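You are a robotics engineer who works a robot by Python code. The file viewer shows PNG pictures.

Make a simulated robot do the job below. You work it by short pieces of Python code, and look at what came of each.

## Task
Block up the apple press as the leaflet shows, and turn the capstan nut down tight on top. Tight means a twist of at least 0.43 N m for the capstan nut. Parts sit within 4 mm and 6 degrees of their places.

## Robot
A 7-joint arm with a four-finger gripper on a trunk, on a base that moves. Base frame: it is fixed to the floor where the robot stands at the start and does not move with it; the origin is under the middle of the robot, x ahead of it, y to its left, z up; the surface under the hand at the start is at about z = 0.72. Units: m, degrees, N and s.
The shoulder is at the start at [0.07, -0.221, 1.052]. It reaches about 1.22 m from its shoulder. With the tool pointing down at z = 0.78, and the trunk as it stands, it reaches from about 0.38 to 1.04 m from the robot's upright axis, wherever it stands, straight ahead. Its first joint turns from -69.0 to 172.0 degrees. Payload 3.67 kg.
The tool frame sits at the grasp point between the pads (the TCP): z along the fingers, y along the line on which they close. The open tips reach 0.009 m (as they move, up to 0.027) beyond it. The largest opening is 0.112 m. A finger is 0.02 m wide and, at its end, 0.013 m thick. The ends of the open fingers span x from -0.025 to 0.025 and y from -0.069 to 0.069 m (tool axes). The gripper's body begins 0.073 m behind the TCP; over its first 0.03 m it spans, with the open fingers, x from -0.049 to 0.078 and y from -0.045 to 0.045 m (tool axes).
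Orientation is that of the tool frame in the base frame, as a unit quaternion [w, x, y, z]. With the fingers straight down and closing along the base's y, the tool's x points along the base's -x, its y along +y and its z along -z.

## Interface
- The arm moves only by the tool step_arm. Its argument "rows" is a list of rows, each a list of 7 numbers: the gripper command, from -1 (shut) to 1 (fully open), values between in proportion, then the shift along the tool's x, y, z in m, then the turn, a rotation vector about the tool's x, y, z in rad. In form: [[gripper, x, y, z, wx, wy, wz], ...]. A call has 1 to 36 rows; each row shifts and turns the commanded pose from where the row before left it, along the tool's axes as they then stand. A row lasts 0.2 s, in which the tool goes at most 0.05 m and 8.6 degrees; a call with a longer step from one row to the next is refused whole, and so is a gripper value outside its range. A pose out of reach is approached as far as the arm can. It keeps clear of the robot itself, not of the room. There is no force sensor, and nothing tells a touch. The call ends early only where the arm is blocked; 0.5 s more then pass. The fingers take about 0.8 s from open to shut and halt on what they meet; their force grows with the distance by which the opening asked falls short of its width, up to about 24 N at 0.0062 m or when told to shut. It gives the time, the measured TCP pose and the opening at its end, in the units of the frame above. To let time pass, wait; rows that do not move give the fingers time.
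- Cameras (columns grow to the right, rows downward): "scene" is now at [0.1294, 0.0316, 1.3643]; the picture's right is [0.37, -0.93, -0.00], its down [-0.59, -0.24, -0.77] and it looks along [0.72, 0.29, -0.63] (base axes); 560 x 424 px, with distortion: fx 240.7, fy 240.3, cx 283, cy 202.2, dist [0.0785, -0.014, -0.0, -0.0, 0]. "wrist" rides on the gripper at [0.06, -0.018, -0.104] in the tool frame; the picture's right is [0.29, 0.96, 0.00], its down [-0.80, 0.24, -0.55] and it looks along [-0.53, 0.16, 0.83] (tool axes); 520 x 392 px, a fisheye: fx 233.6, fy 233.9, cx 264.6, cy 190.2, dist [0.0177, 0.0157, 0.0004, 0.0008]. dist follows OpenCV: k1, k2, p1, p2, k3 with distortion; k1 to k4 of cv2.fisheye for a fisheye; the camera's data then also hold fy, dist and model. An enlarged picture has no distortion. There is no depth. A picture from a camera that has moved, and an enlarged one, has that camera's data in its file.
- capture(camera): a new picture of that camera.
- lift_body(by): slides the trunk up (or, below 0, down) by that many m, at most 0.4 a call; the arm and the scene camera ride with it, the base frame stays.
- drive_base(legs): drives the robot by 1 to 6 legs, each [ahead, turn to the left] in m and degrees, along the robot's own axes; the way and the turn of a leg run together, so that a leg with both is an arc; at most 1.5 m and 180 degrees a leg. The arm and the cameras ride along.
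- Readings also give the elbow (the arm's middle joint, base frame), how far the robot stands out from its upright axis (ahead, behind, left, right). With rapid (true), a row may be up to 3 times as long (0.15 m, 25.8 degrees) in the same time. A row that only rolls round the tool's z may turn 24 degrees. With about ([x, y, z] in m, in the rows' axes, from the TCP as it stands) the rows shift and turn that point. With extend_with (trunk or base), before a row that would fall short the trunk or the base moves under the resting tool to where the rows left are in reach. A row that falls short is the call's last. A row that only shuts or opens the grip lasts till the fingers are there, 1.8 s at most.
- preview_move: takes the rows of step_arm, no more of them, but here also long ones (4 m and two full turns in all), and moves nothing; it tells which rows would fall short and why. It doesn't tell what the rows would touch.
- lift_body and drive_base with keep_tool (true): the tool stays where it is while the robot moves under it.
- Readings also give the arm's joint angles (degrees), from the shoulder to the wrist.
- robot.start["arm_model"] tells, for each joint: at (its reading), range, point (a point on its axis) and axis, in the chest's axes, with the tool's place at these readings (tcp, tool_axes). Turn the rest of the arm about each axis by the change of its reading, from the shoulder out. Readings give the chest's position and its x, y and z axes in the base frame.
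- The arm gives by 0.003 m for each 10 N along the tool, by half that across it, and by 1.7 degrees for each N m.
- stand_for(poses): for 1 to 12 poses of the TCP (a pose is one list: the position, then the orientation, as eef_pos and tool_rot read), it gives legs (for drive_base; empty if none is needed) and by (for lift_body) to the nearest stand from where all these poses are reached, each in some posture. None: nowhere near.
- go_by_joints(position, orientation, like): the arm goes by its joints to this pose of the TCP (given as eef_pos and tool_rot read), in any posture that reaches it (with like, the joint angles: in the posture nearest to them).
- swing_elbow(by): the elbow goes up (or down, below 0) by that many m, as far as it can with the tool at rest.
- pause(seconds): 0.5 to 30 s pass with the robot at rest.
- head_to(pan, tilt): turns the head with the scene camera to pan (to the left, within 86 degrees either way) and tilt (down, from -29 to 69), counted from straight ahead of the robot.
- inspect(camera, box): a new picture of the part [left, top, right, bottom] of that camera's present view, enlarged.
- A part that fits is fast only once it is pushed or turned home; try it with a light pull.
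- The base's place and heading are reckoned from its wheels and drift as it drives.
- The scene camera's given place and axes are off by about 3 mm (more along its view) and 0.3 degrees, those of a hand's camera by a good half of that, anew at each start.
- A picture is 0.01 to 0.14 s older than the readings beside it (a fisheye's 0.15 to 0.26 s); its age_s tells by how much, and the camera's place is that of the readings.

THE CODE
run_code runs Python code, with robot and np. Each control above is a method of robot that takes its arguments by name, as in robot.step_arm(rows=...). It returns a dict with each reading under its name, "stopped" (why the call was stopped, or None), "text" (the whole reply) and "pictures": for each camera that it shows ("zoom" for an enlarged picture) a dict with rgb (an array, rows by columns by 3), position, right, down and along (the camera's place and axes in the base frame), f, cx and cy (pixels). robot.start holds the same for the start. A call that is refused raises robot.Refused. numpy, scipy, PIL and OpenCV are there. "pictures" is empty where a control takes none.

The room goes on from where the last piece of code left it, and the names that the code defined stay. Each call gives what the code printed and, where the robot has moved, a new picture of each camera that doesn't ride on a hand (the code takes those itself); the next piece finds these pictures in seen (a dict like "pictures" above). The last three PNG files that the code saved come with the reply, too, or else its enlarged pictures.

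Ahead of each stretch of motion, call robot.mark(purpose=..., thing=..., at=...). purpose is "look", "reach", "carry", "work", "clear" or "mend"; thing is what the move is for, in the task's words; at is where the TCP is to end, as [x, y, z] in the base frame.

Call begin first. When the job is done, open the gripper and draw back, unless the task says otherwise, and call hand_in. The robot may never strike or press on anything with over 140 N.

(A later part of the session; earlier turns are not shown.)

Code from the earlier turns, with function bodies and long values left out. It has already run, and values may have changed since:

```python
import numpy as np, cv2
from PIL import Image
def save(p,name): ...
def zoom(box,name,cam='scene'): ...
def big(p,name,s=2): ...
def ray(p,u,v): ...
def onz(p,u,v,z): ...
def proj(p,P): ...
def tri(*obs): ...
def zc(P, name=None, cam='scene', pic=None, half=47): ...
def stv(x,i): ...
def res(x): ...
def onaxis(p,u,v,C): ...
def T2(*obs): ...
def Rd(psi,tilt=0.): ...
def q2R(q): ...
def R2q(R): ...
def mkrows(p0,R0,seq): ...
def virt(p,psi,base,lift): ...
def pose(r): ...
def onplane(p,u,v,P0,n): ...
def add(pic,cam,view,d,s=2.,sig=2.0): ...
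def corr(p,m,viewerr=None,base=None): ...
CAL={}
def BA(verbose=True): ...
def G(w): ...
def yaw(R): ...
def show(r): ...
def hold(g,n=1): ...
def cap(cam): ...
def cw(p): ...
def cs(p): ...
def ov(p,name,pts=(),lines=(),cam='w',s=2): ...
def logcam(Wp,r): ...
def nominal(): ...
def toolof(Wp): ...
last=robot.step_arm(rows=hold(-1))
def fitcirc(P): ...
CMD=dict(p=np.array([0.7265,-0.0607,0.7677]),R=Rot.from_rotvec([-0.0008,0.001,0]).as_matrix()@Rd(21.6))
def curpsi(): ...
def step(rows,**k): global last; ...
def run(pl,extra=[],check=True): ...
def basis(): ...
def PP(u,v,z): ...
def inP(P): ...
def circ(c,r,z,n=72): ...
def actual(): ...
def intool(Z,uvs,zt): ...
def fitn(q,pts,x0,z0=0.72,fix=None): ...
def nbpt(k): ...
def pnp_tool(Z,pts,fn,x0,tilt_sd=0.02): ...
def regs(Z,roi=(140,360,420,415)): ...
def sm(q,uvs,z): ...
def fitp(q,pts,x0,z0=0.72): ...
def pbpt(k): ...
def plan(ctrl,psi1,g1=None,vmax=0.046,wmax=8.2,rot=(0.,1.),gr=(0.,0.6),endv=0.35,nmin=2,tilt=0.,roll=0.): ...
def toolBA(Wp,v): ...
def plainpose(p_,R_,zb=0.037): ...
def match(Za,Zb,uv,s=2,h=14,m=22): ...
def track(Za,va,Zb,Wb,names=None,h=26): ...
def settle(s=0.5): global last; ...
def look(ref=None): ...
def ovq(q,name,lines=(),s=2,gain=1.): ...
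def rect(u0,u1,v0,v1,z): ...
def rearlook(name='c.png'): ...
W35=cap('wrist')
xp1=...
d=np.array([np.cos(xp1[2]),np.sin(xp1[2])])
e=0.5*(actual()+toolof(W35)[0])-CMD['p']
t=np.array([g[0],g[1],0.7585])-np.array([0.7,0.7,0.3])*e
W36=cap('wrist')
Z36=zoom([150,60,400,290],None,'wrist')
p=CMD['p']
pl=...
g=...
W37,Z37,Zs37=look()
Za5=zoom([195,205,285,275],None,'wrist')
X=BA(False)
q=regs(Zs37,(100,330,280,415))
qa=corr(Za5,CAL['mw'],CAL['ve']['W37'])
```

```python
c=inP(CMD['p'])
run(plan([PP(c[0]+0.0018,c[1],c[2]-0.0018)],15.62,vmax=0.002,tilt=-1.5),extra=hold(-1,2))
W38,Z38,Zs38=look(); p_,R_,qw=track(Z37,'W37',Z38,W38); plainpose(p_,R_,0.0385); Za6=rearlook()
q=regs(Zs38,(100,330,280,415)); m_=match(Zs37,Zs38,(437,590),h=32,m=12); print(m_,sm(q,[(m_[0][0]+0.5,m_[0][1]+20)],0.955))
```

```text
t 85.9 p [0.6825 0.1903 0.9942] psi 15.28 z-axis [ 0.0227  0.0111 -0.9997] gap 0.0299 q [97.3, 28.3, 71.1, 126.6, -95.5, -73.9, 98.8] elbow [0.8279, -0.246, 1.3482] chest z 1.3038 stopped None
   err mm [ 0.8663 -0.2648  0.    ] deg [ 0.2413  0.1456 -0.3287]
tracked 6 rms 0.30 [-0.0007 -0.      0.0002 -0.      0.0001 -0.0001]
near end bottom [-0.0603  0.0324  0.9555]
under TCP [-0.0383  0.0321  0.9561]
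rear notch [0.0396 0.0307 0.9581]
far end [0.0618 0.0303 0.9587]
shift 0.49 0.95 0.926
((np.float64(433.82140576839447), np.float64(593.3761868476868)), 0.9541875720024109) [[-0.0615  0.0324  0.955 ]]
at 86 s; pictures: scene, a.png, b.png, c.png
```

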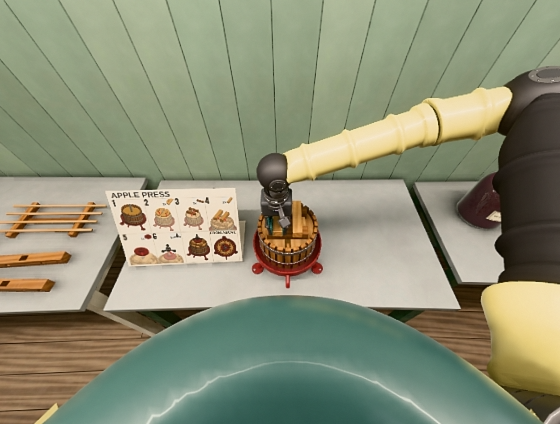

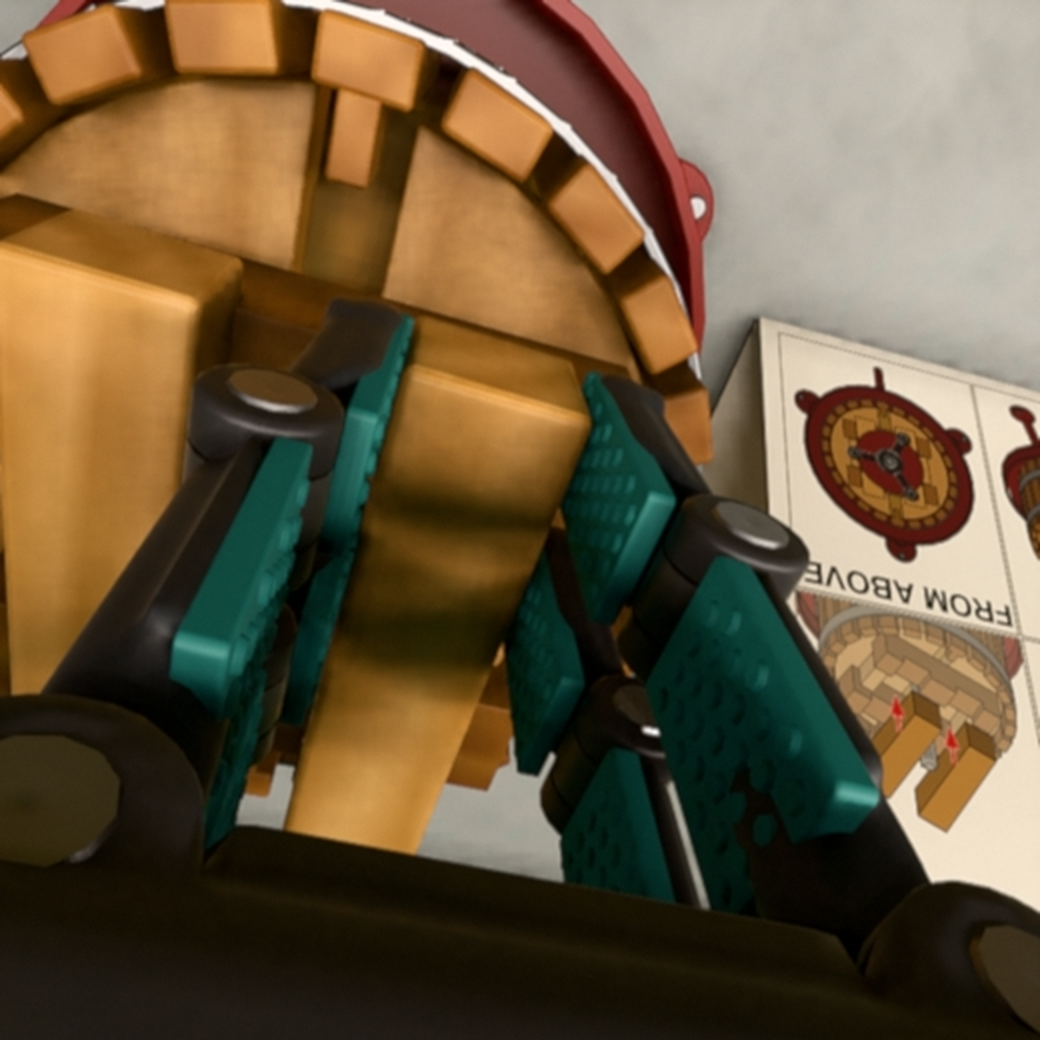

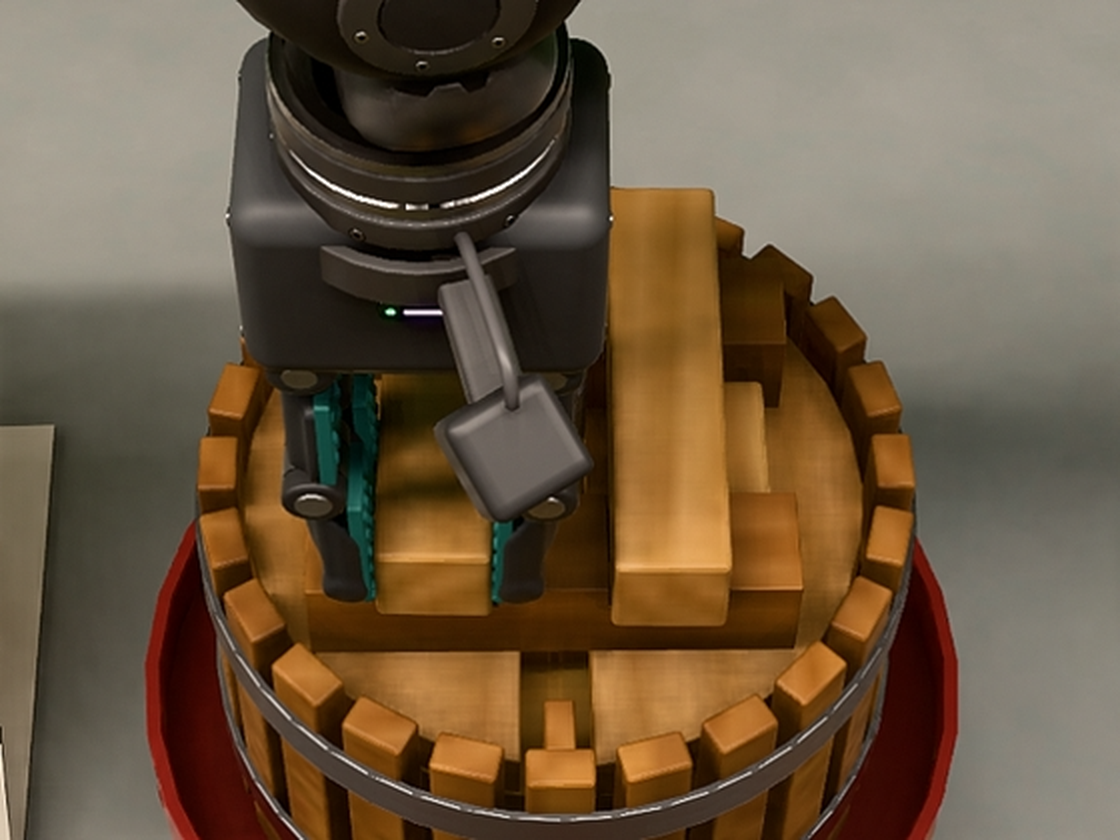

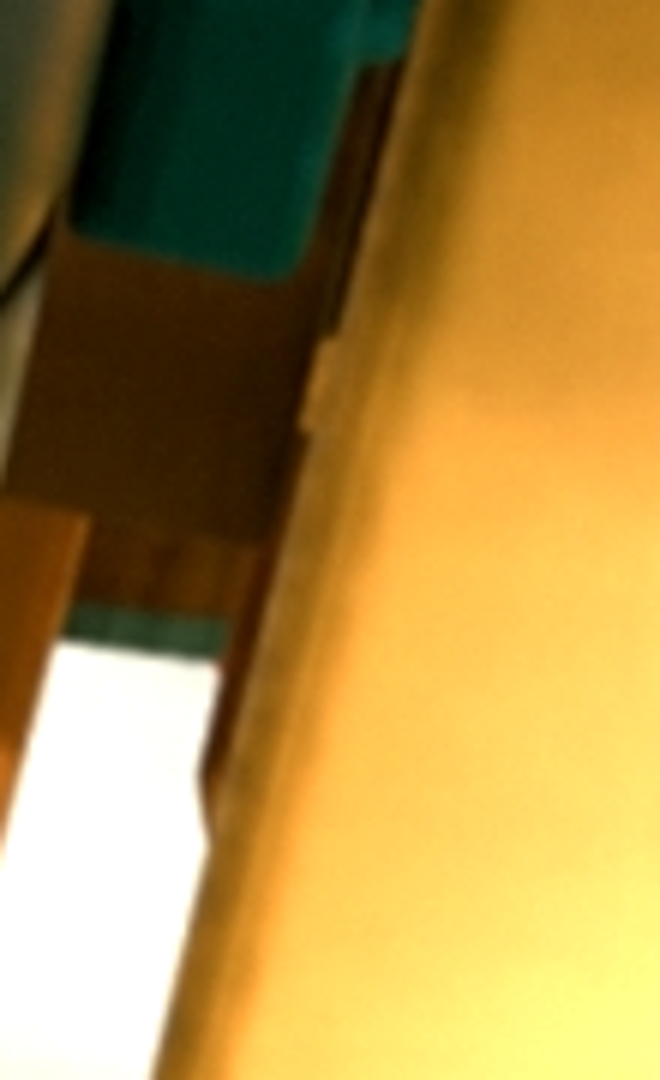

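```python
c=inP(CMD['p'])
run(plan([PP(c[0],c[1]-0.0004,c[2]-0.0005),PP(c[0],c[1]-0.0004,c[2]-0.001),PP(c[0],c[1]-0.0004,c[2]-0.0055)],15.85,vmax=0.0015,tilt=-1.5,rot=(0,0.25)),extra=hold(-1,2))
W39,Z39,Zs39=look(); p_,R_,qw=track(Z37,'W37',Z39,W39); plainpose(p_,R_,0.0385); Za7=rearlook()
```

```text
t 87.6 p [0.6824 0.1901 0.9922] psi 15.75 z-axis [ 0.0241  0.0155 -0.9996] gap 0.0299 q [97.3, 28.5, 70.9, 126.8, -96.0, -73.4, 98.3] elbow [0.8298, -0.2509, 1.3522] chest z 1.3038 stopped None
   err mm [ 0.6539 -0.0809  3.5   ] deg [ 0.4783  0.0619 -0.0862]
tracked 5 rms 0.41 [-0.0009 -0.0009  0.0005 -0.0001  0.0001 -0.0002]
near end bottom [-0.0599  0.0323  0.9546]
under TCP [-0.0379  0.0321  0.9552]
rear notch [0.04   0.0314 0.9574]
far end [0.0622 0.0312 0.958 ]
at 88 s; pictures: scene, a.png, b.png, c.png
```

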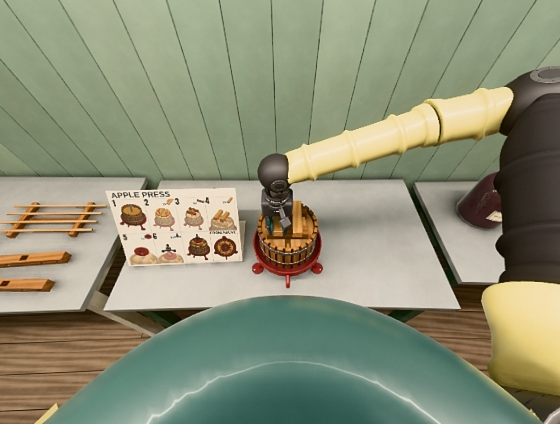

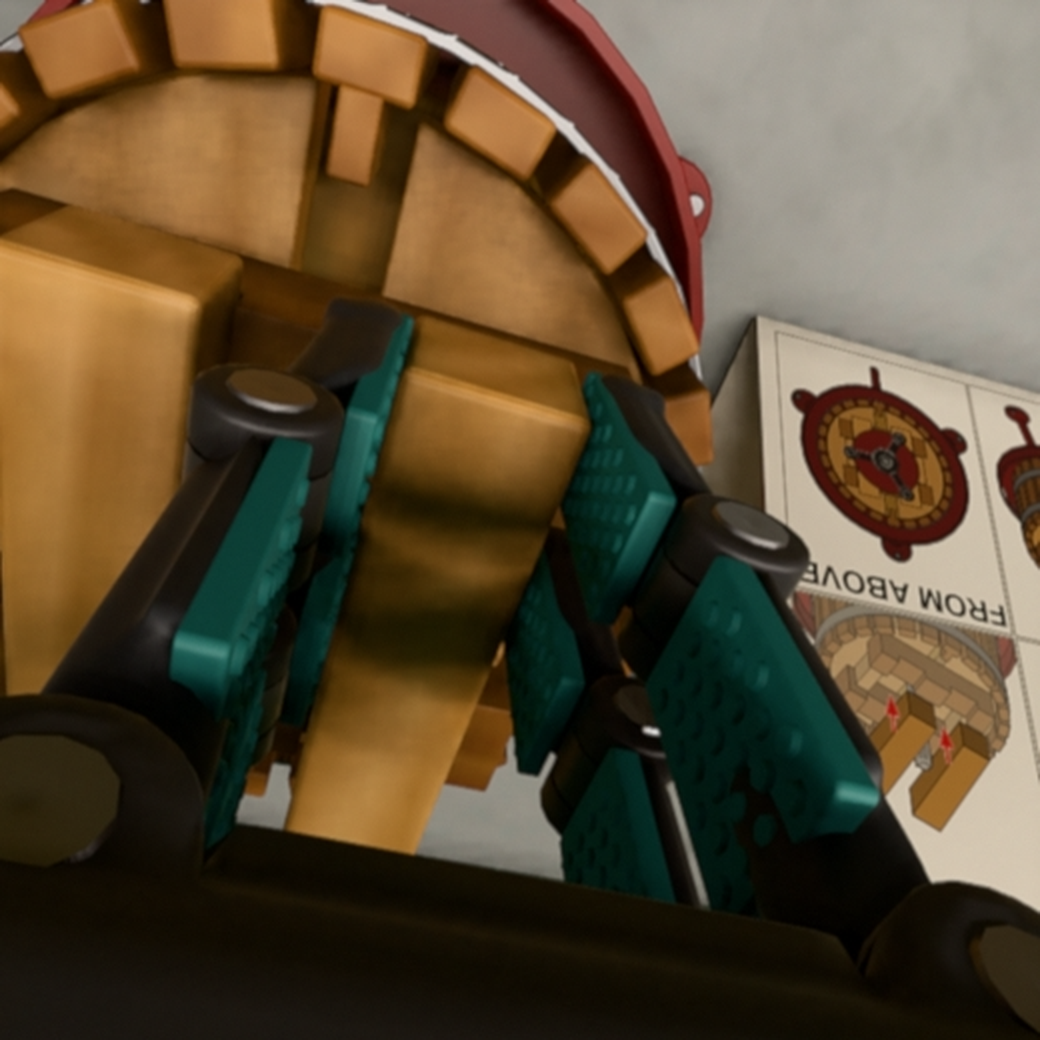

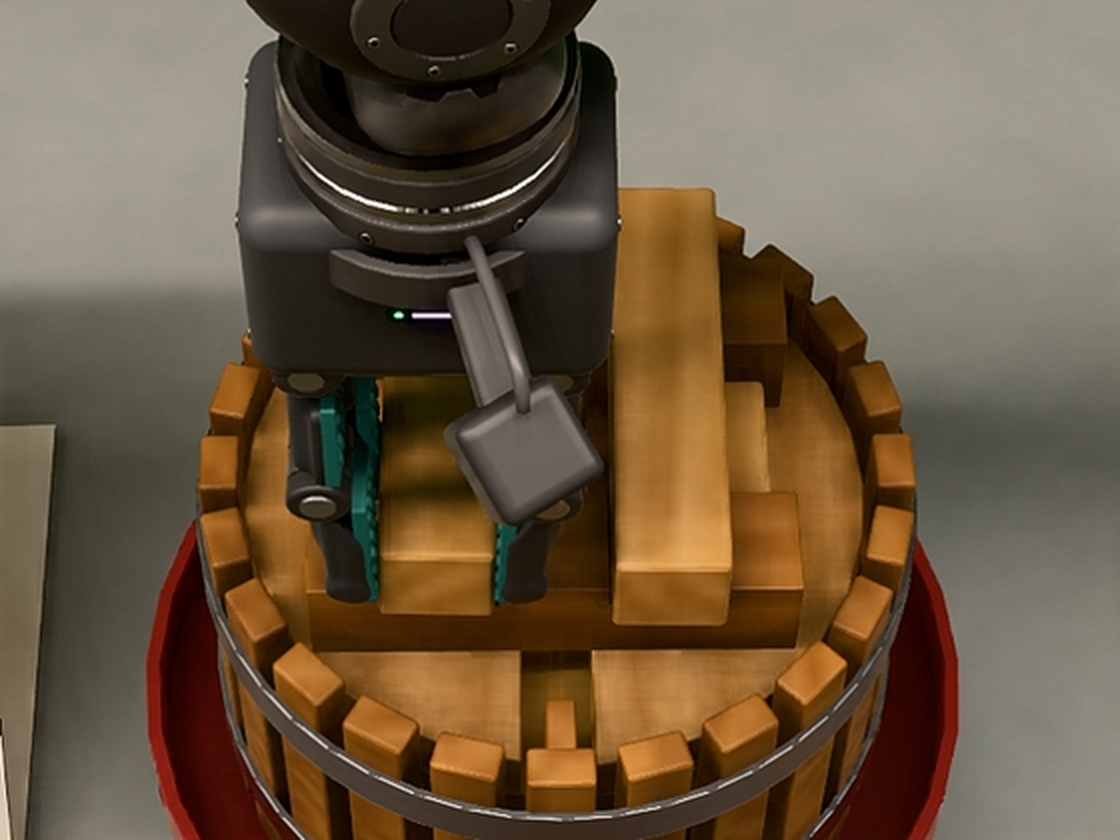

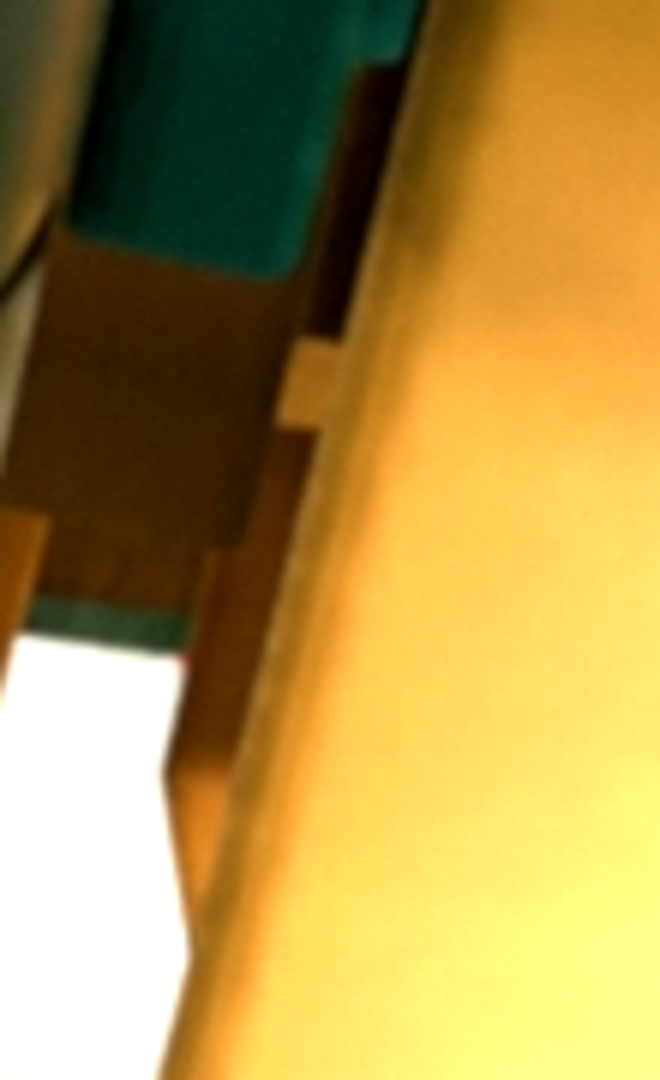

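```python
robot.mark(purpose='mend',thing='second plain block',at=list(PP(-0.039,0.031,0.985)))
c=inP(CMD['p'])
run(plan([PP(c[0],c[1]-0.0002,c[2]+0.003),PP(c[0],c[1]-0.0008,c[2]+0.0032)],15.85,vmax=0.0015,tilt=-1.5),extra=hold(-1,2))
W40,Z40,Zs40=look(); p_,R_,qw=track(Z37,'W37',Z40,W40); plainpose(p_,R_,0.0385); Za8=rearlook()
```

```text
t 88.8 p [0.6838 0.1891 0.9917] psi 15.87 z-axis [ 0.0272  0.0078 -0.9996] gap 0.0299 q [97.5, 28.4, 70.6, 126.8, -96.0, -73.7, 98.4] elbow [0.8306, -0.246, 1.356] chest z 1.3037 stopped None
   err mm [ 1.8291 -0.3131 -0.2   ] deg [ 0.0384 -0.115   0.0212]
tracked 6 rms 0.16 [-0.0001  0.     -0.0001 -0.      0.      0.0001]
near end bottom [-0.0598  0.0302  0.9532]
under TCP [-0.0378  0.0301  0.9539]
rear notch [0.0401 0.0297 0.9563]
far end [0.0623 0.0295 0.957 ]
at 89 s; pictures: scene, a.png, b.png, c.png
```

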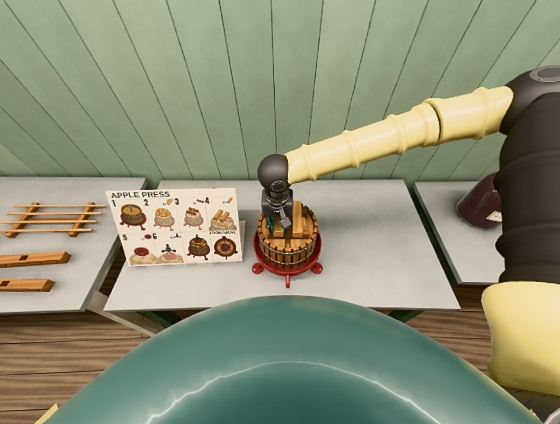

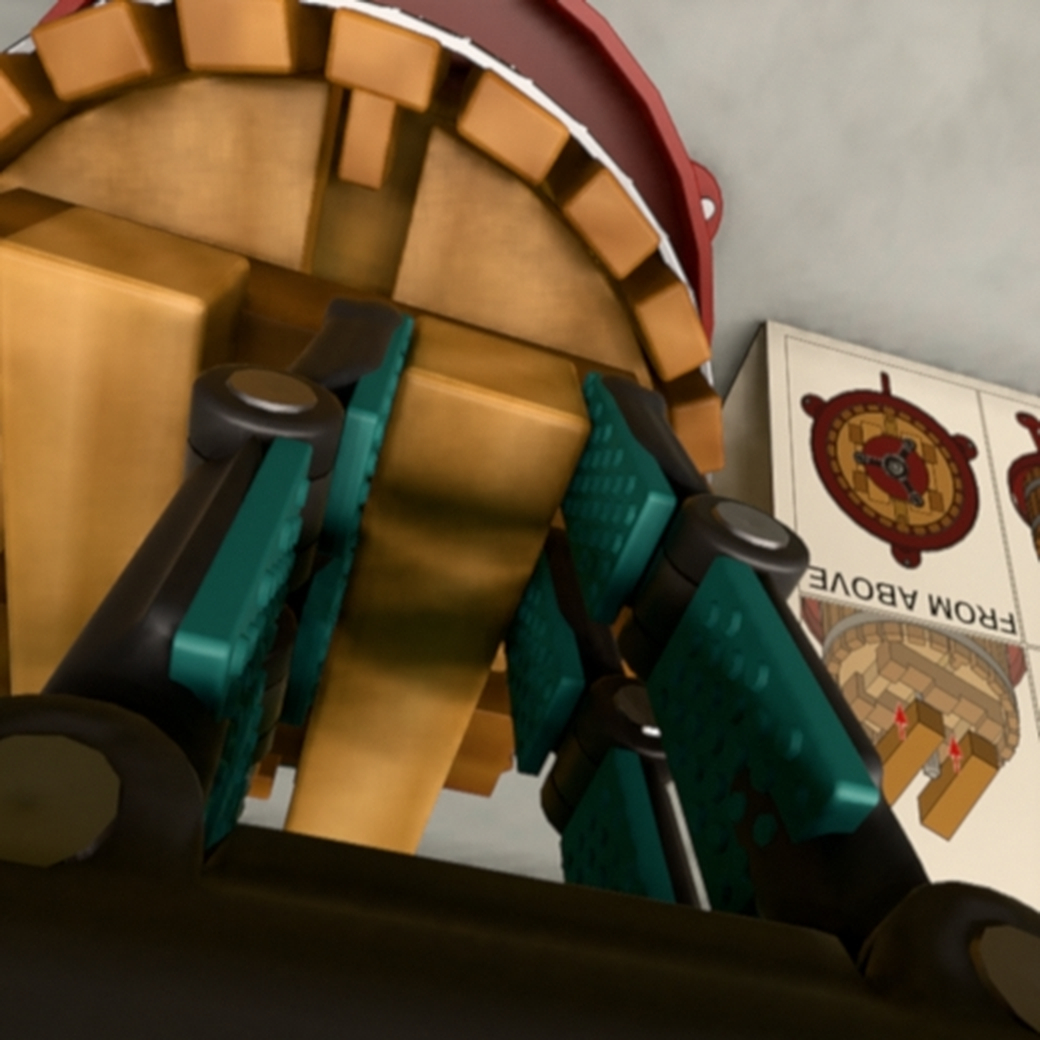

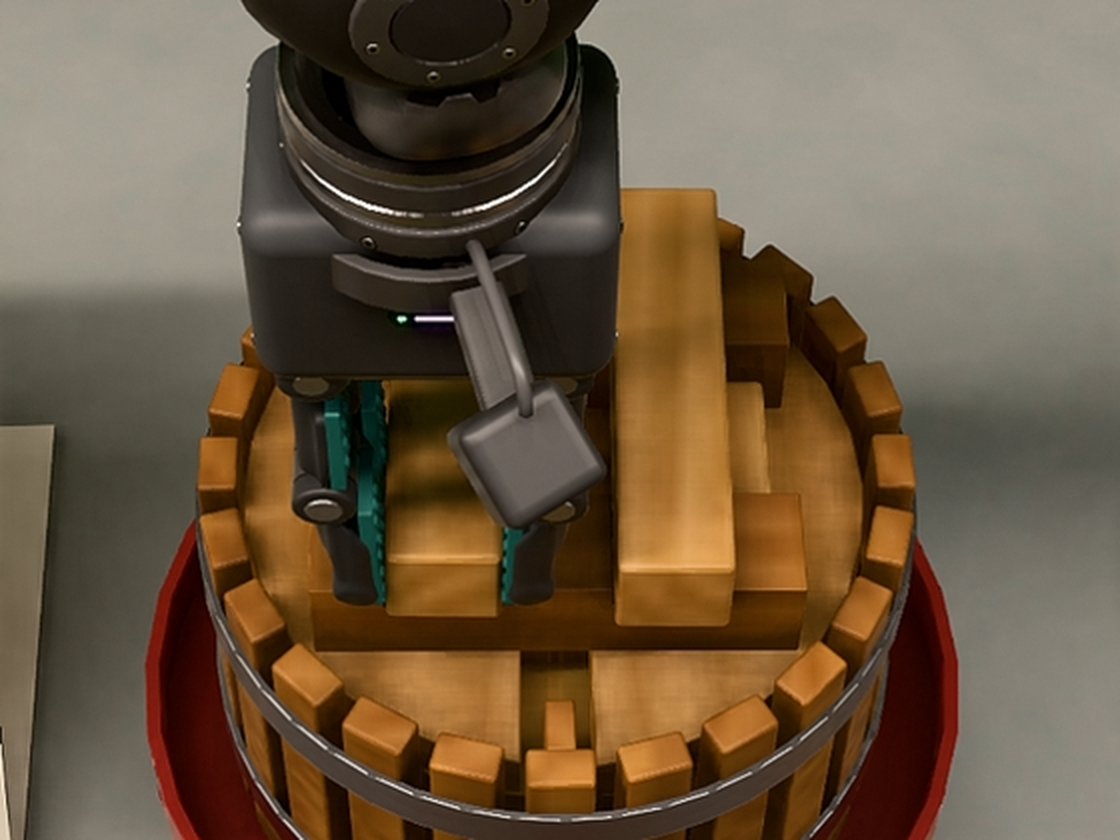

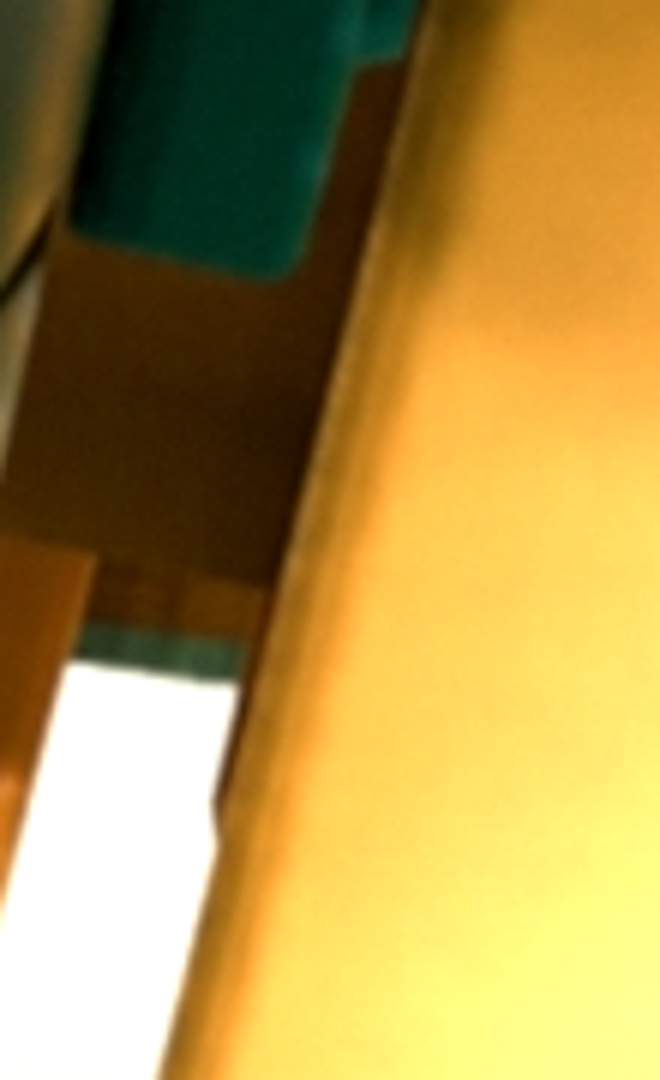

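```python
c=inP(CMD['p'])
run(plan([PP(c[0]-0.0004,c[1]+0.0006,c[2]-0.0003)],15.85,vmax=0.0015,tilt=-1.5),extra=hold(-1,2))
W41,Z41,Zs41=look(); p_,R_,qw=track(Z37,'W37',Z41,W41); plainpose(p_,R_,0.0385); Za9=rearlook()
```

```text
t 89.7 p [0.6824 0.1884 0.9926] psi 15.87 z-axis [ 0.0272  0.0078 -0.9996] gap 0.0299 q [97.5, 28.2, 70.6, 126.9, -96.1, -73.7, 98.6] elbow [0.8296, -0.2469, 1.3528] chest z 1.3038 stopped None
   err mm [ 0.9816 -1.4766  1.    ] deg [ 0.0384 -0.115   0.0212]
tracked 6 rms 0.31 [-0.0006 -0.0001  0.0005 -0.      0.0001  0.0001]
near end bottom [-0.0605  0.0307  0.9532]
under TCP [-0.0385  0.0306  0.9539]
rear notch [0.0395 0.0299 0.9563]
far end [0.0617 0.0298 0.957 ]
at 90 s; pictures: scene, a.png, b.png, c.png
```

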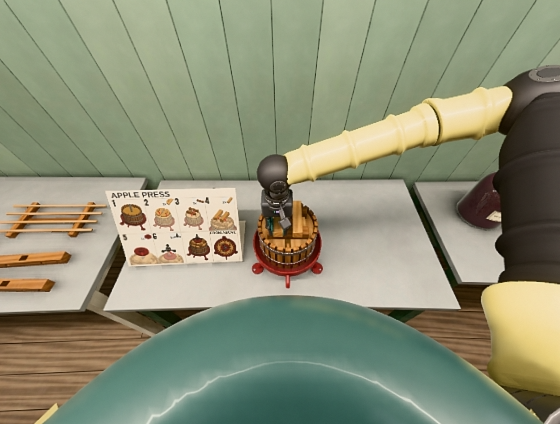

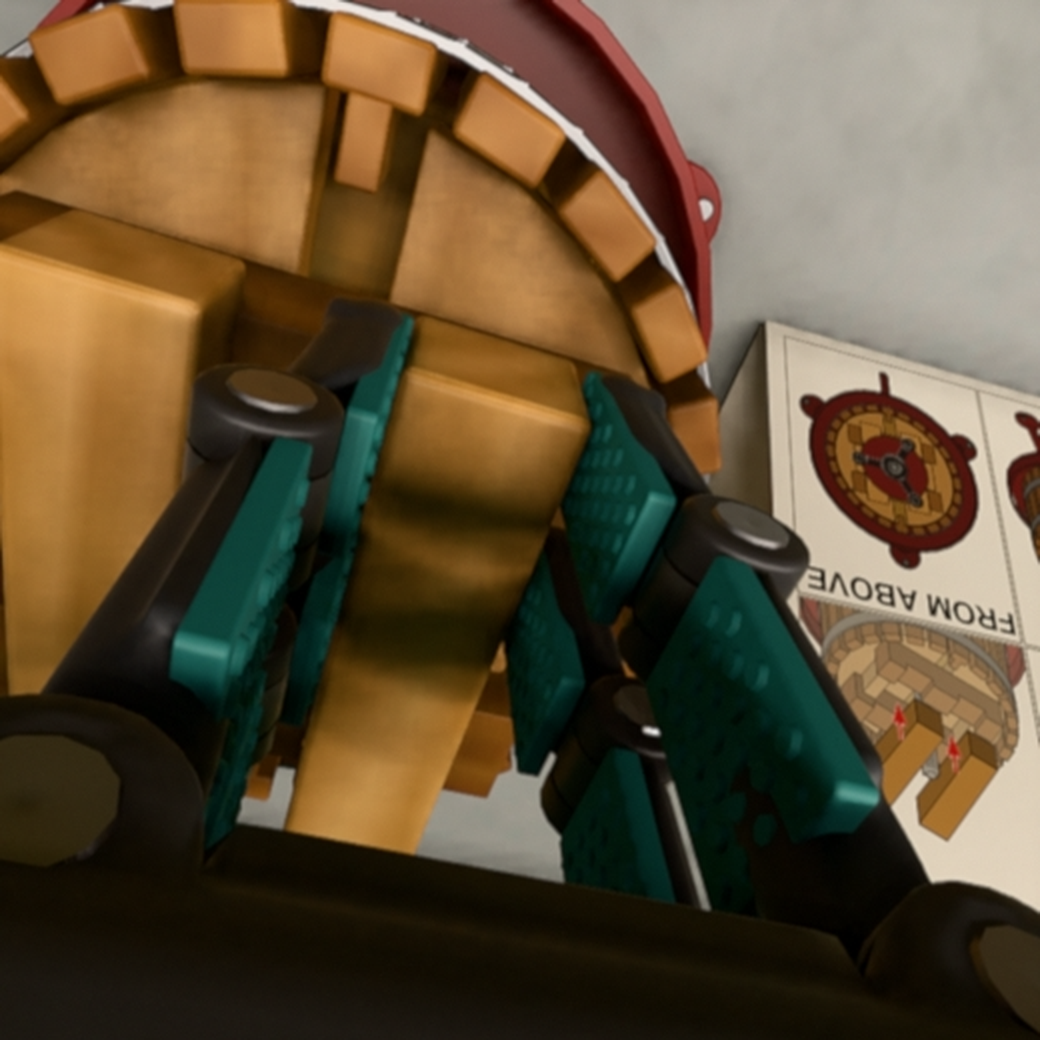

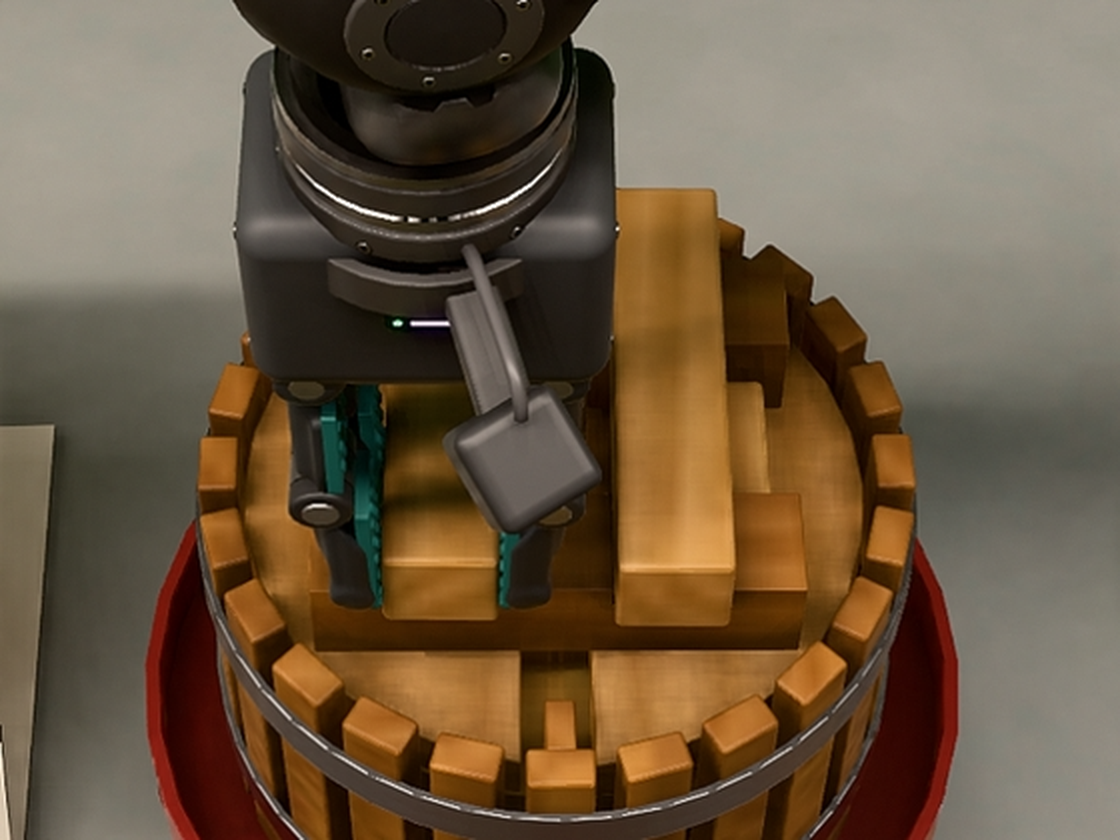

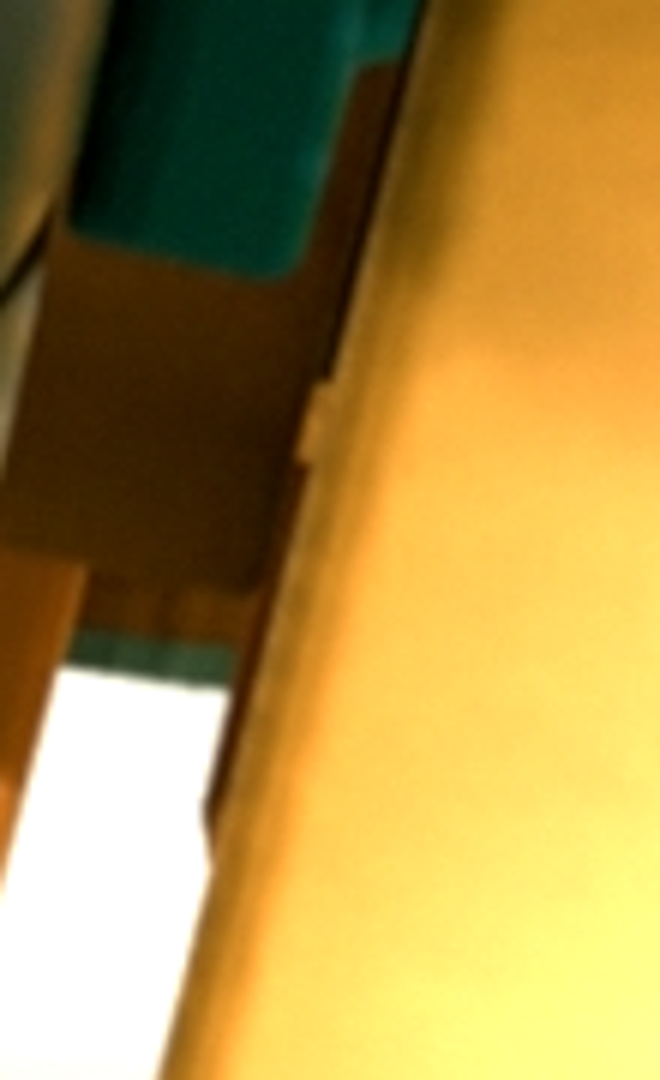

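```python
robot.mark(purpose='carry',thing='second plain block',at=list(PP(-0.039,0.0305,0.985)))
c=inP(CMD['p'])
run(plan([PP(c[0],c[1],c[2]-0.0045),PP(c[0]+0.0005,c[1],c[2]-0.0068)],15.85,vmax=0.0016,tilt=-0.3,rot=(0.6,1)),extra=hold(-1,2))
W42,Z42,Zs42=look(); p_,R_,qw=track(Z37,'W37',Z42,W42); plainpose(p_,R_,0.0385); Za10=rearlook()
```

```text
t 91.6 p [0.6833 0.19   0.985 ] psi 15.87 z-axis [ 0.0159  0.0022 -0.9999] gap 0.0299 q [96.8, 28.3, 70.7, 126.2, -95.6, -73.7, 97.8] elbow [0.8316, -0.248, 1.346] chest z 1.3022 stopped None
   err mm [ 1.4017 -0.0171  0.2   ] deg [ 0.0445 -0.6198  0.0208]
tracked 5 rms 0.39 [-0.0004 -0.0004  0.0009 -0.      0.     -0.0001]
near end bottom [-0.06    0.0312  0.9478]
under TCP [-0.038   0.0311  0.9481]
rear notch [0.04   0.0305 0.9493]
far end [0.0622 0.0304 0.9496]
at 92 s; pictures: scene, a.png, b.png, c.png
```

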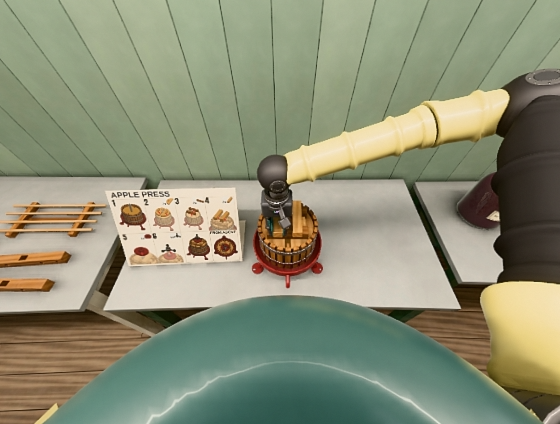

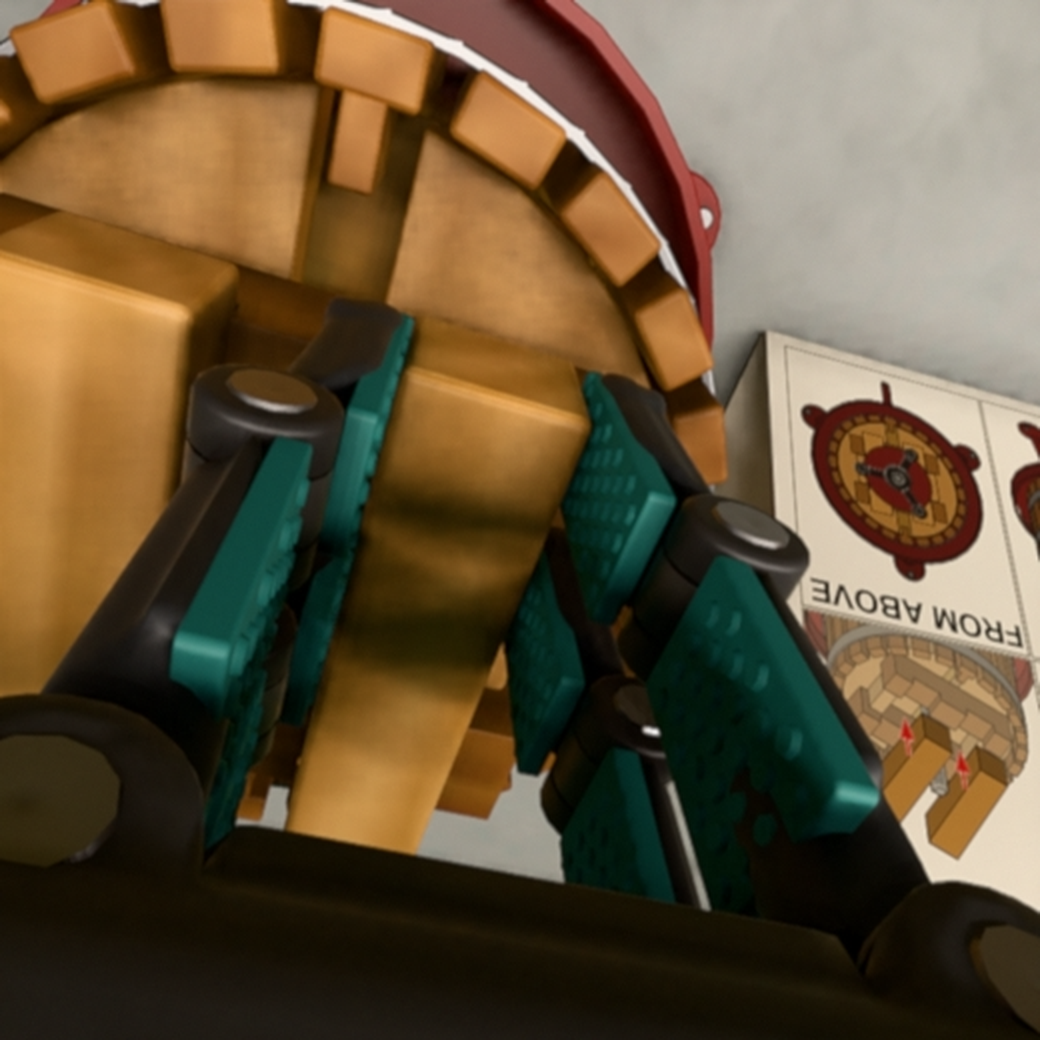

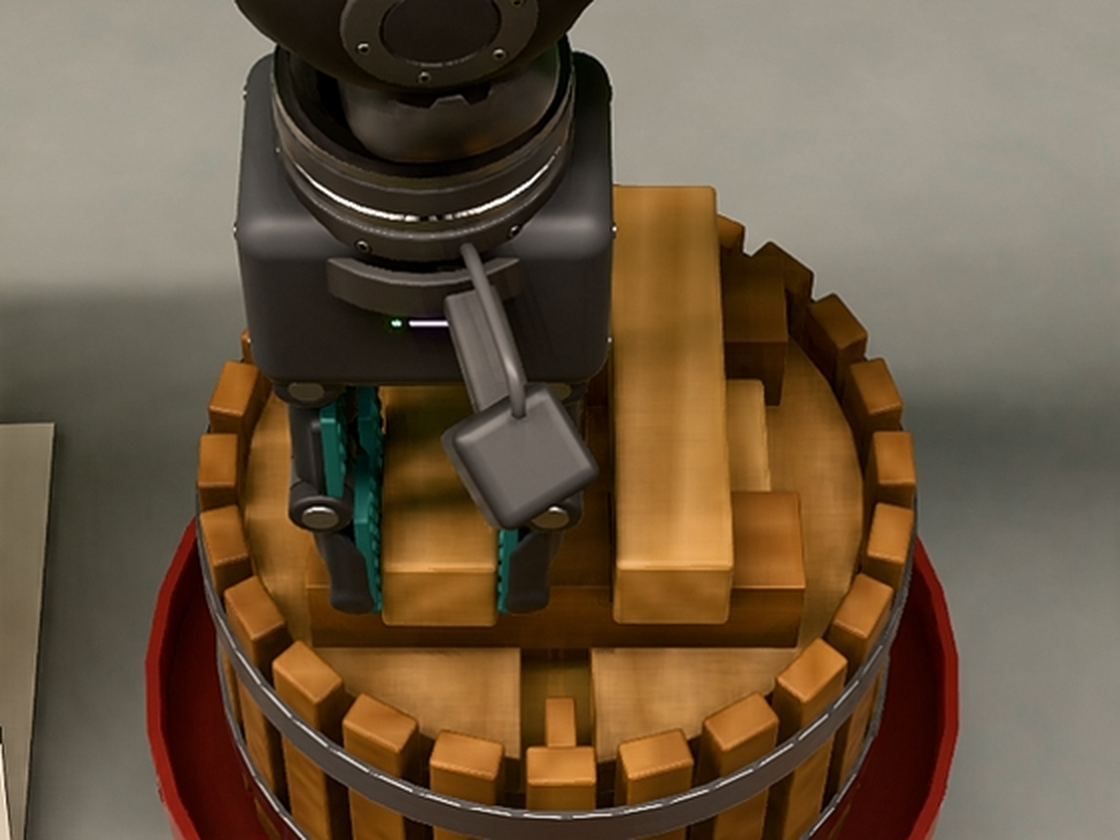

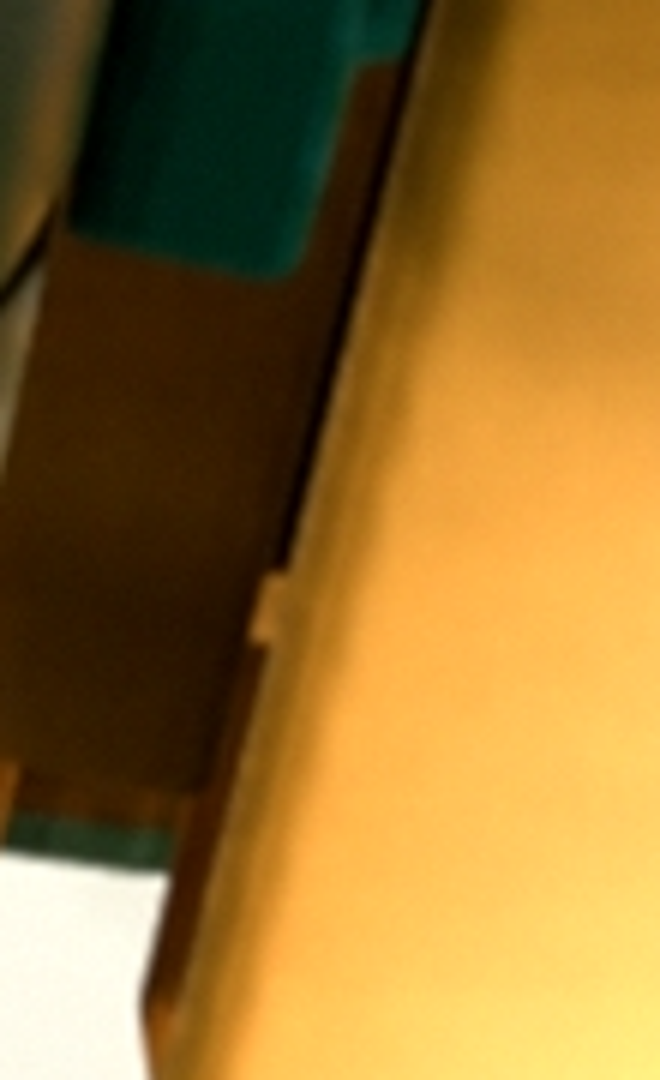

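```python
robot.mark(purpose='clear',thing='second plain block',at=[CMD['p'][0],CMD['p'][1],1.05])
step(hold(G(0.039)))
c=inP(CMD['p']); cpl=X['plate'].copy(); print(cpl,inP(cpl))
robot.mark(purpose='reach',thing='red plate',at=[cpl[0],cpl[1],0.758])
pl=plan([PP(c[0]-0.002,c[1],1.02),PP(c[0]-0.002,c[1],1.095),PP(0.13,0.04,1.09),[cpl[0],cpl[1],1.02],[cpl[0],cpl[1],0.81]],16.3,G(0.056),rot=(0.17,0.85),gr=(0.3,0.7),endv=0.25)
for P_,R,g in pl['seq']: print(inP(P_),round(yaw(R),1))
print(robot.preview_move(rows=pl['rows'])['text'])
```

```text
t 92.2 p [0.6836 0.1885 0.9848] psi 15.87 z-axis [ 0.0057  0.0028 -1.    ] gap 0.0383 q [96.6, 28.3, 70.7, 126.0, -95.2, -73.6, 97.4] elbow [0.8321, -0.2469, 1.3461] chest z 1.3021 stopped None
   err mm [ 1.7017 -1.5171  0.    ] deg [ 0.079  -0.0363  0.0213]
[0.9844 0.2937 0.7465] [0.2794 0.0464 0.7465]
[-0.0412  0.0319  1.0098] 15.8
[-0.0421  0.0319  1.0552] 15.8
[-0.015   0.0332  1.087 ] 15.9
[0.0299 0.0353 1.0926] 15.9
[0.0752 0.0374 1.0905] 16.0
[0.1201 0.0395 1.0835] 16.0
[0.1639 0.0414 1.0714] 16.1
[0.2059 0.0433 1.0544] 16.1
[0.2391 0.0447 1.0241] 16.2
[0.2585 0.0455 0.9831] 16.2
[0.2696 0.046  0.9391] 16.3
[0.2758 0.0463 0.894 ] 16.3
[0.2787 0.0464 0.8486] 16.3
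[0.2793 0.0464 0.8214] 16.3
[0.2794 0.0464 0.81  ] 16.3
every row is in reach
at 92 s; pictures: scene
```

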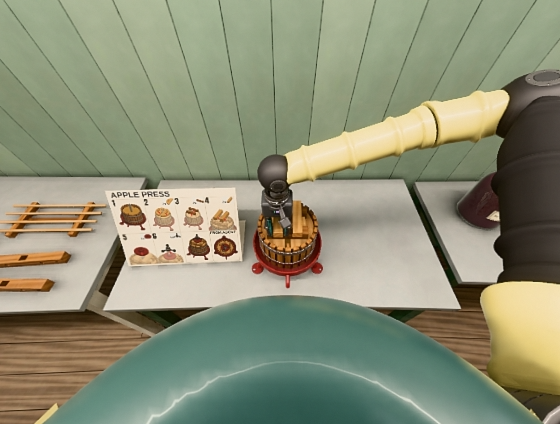

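```python
run(pl,extra=hold(G(0.056),1))
W43=cap('wrist'); logcam(W43,last); print(toolof(W43)[0]); big(W43,'w.png')
Z43=zoom([190,70,360,230],None,'wrist'); ov(Z43,'a.png',[X['plate']],[circ(X['plate'],0.019,0.7465),circ(X['plate'],0.049,0.729)])
Zs43=zoom([241,185,335,255],None); big(Zs43,'b.png')
```

```text
t 96.1 p [0.9875 0.2891 0.8107] psi 15.87 z-axis [ 0.  0. -1.] gap 0.0553 q [82.1, 14.6, 70.3, 71.1, -90.5, -67.0, 57.9] elbow [0.8291, -0.1243, 1.2191] chest z 1.3024 stopped None
   err mm [ 3.103  -4.6474  0.7   ] deg [-0.      0.     -0.4289]
[0.9874 0.2893 0.8102]
at 96 s; pictures: scene, w.png, a.png, b.png
```

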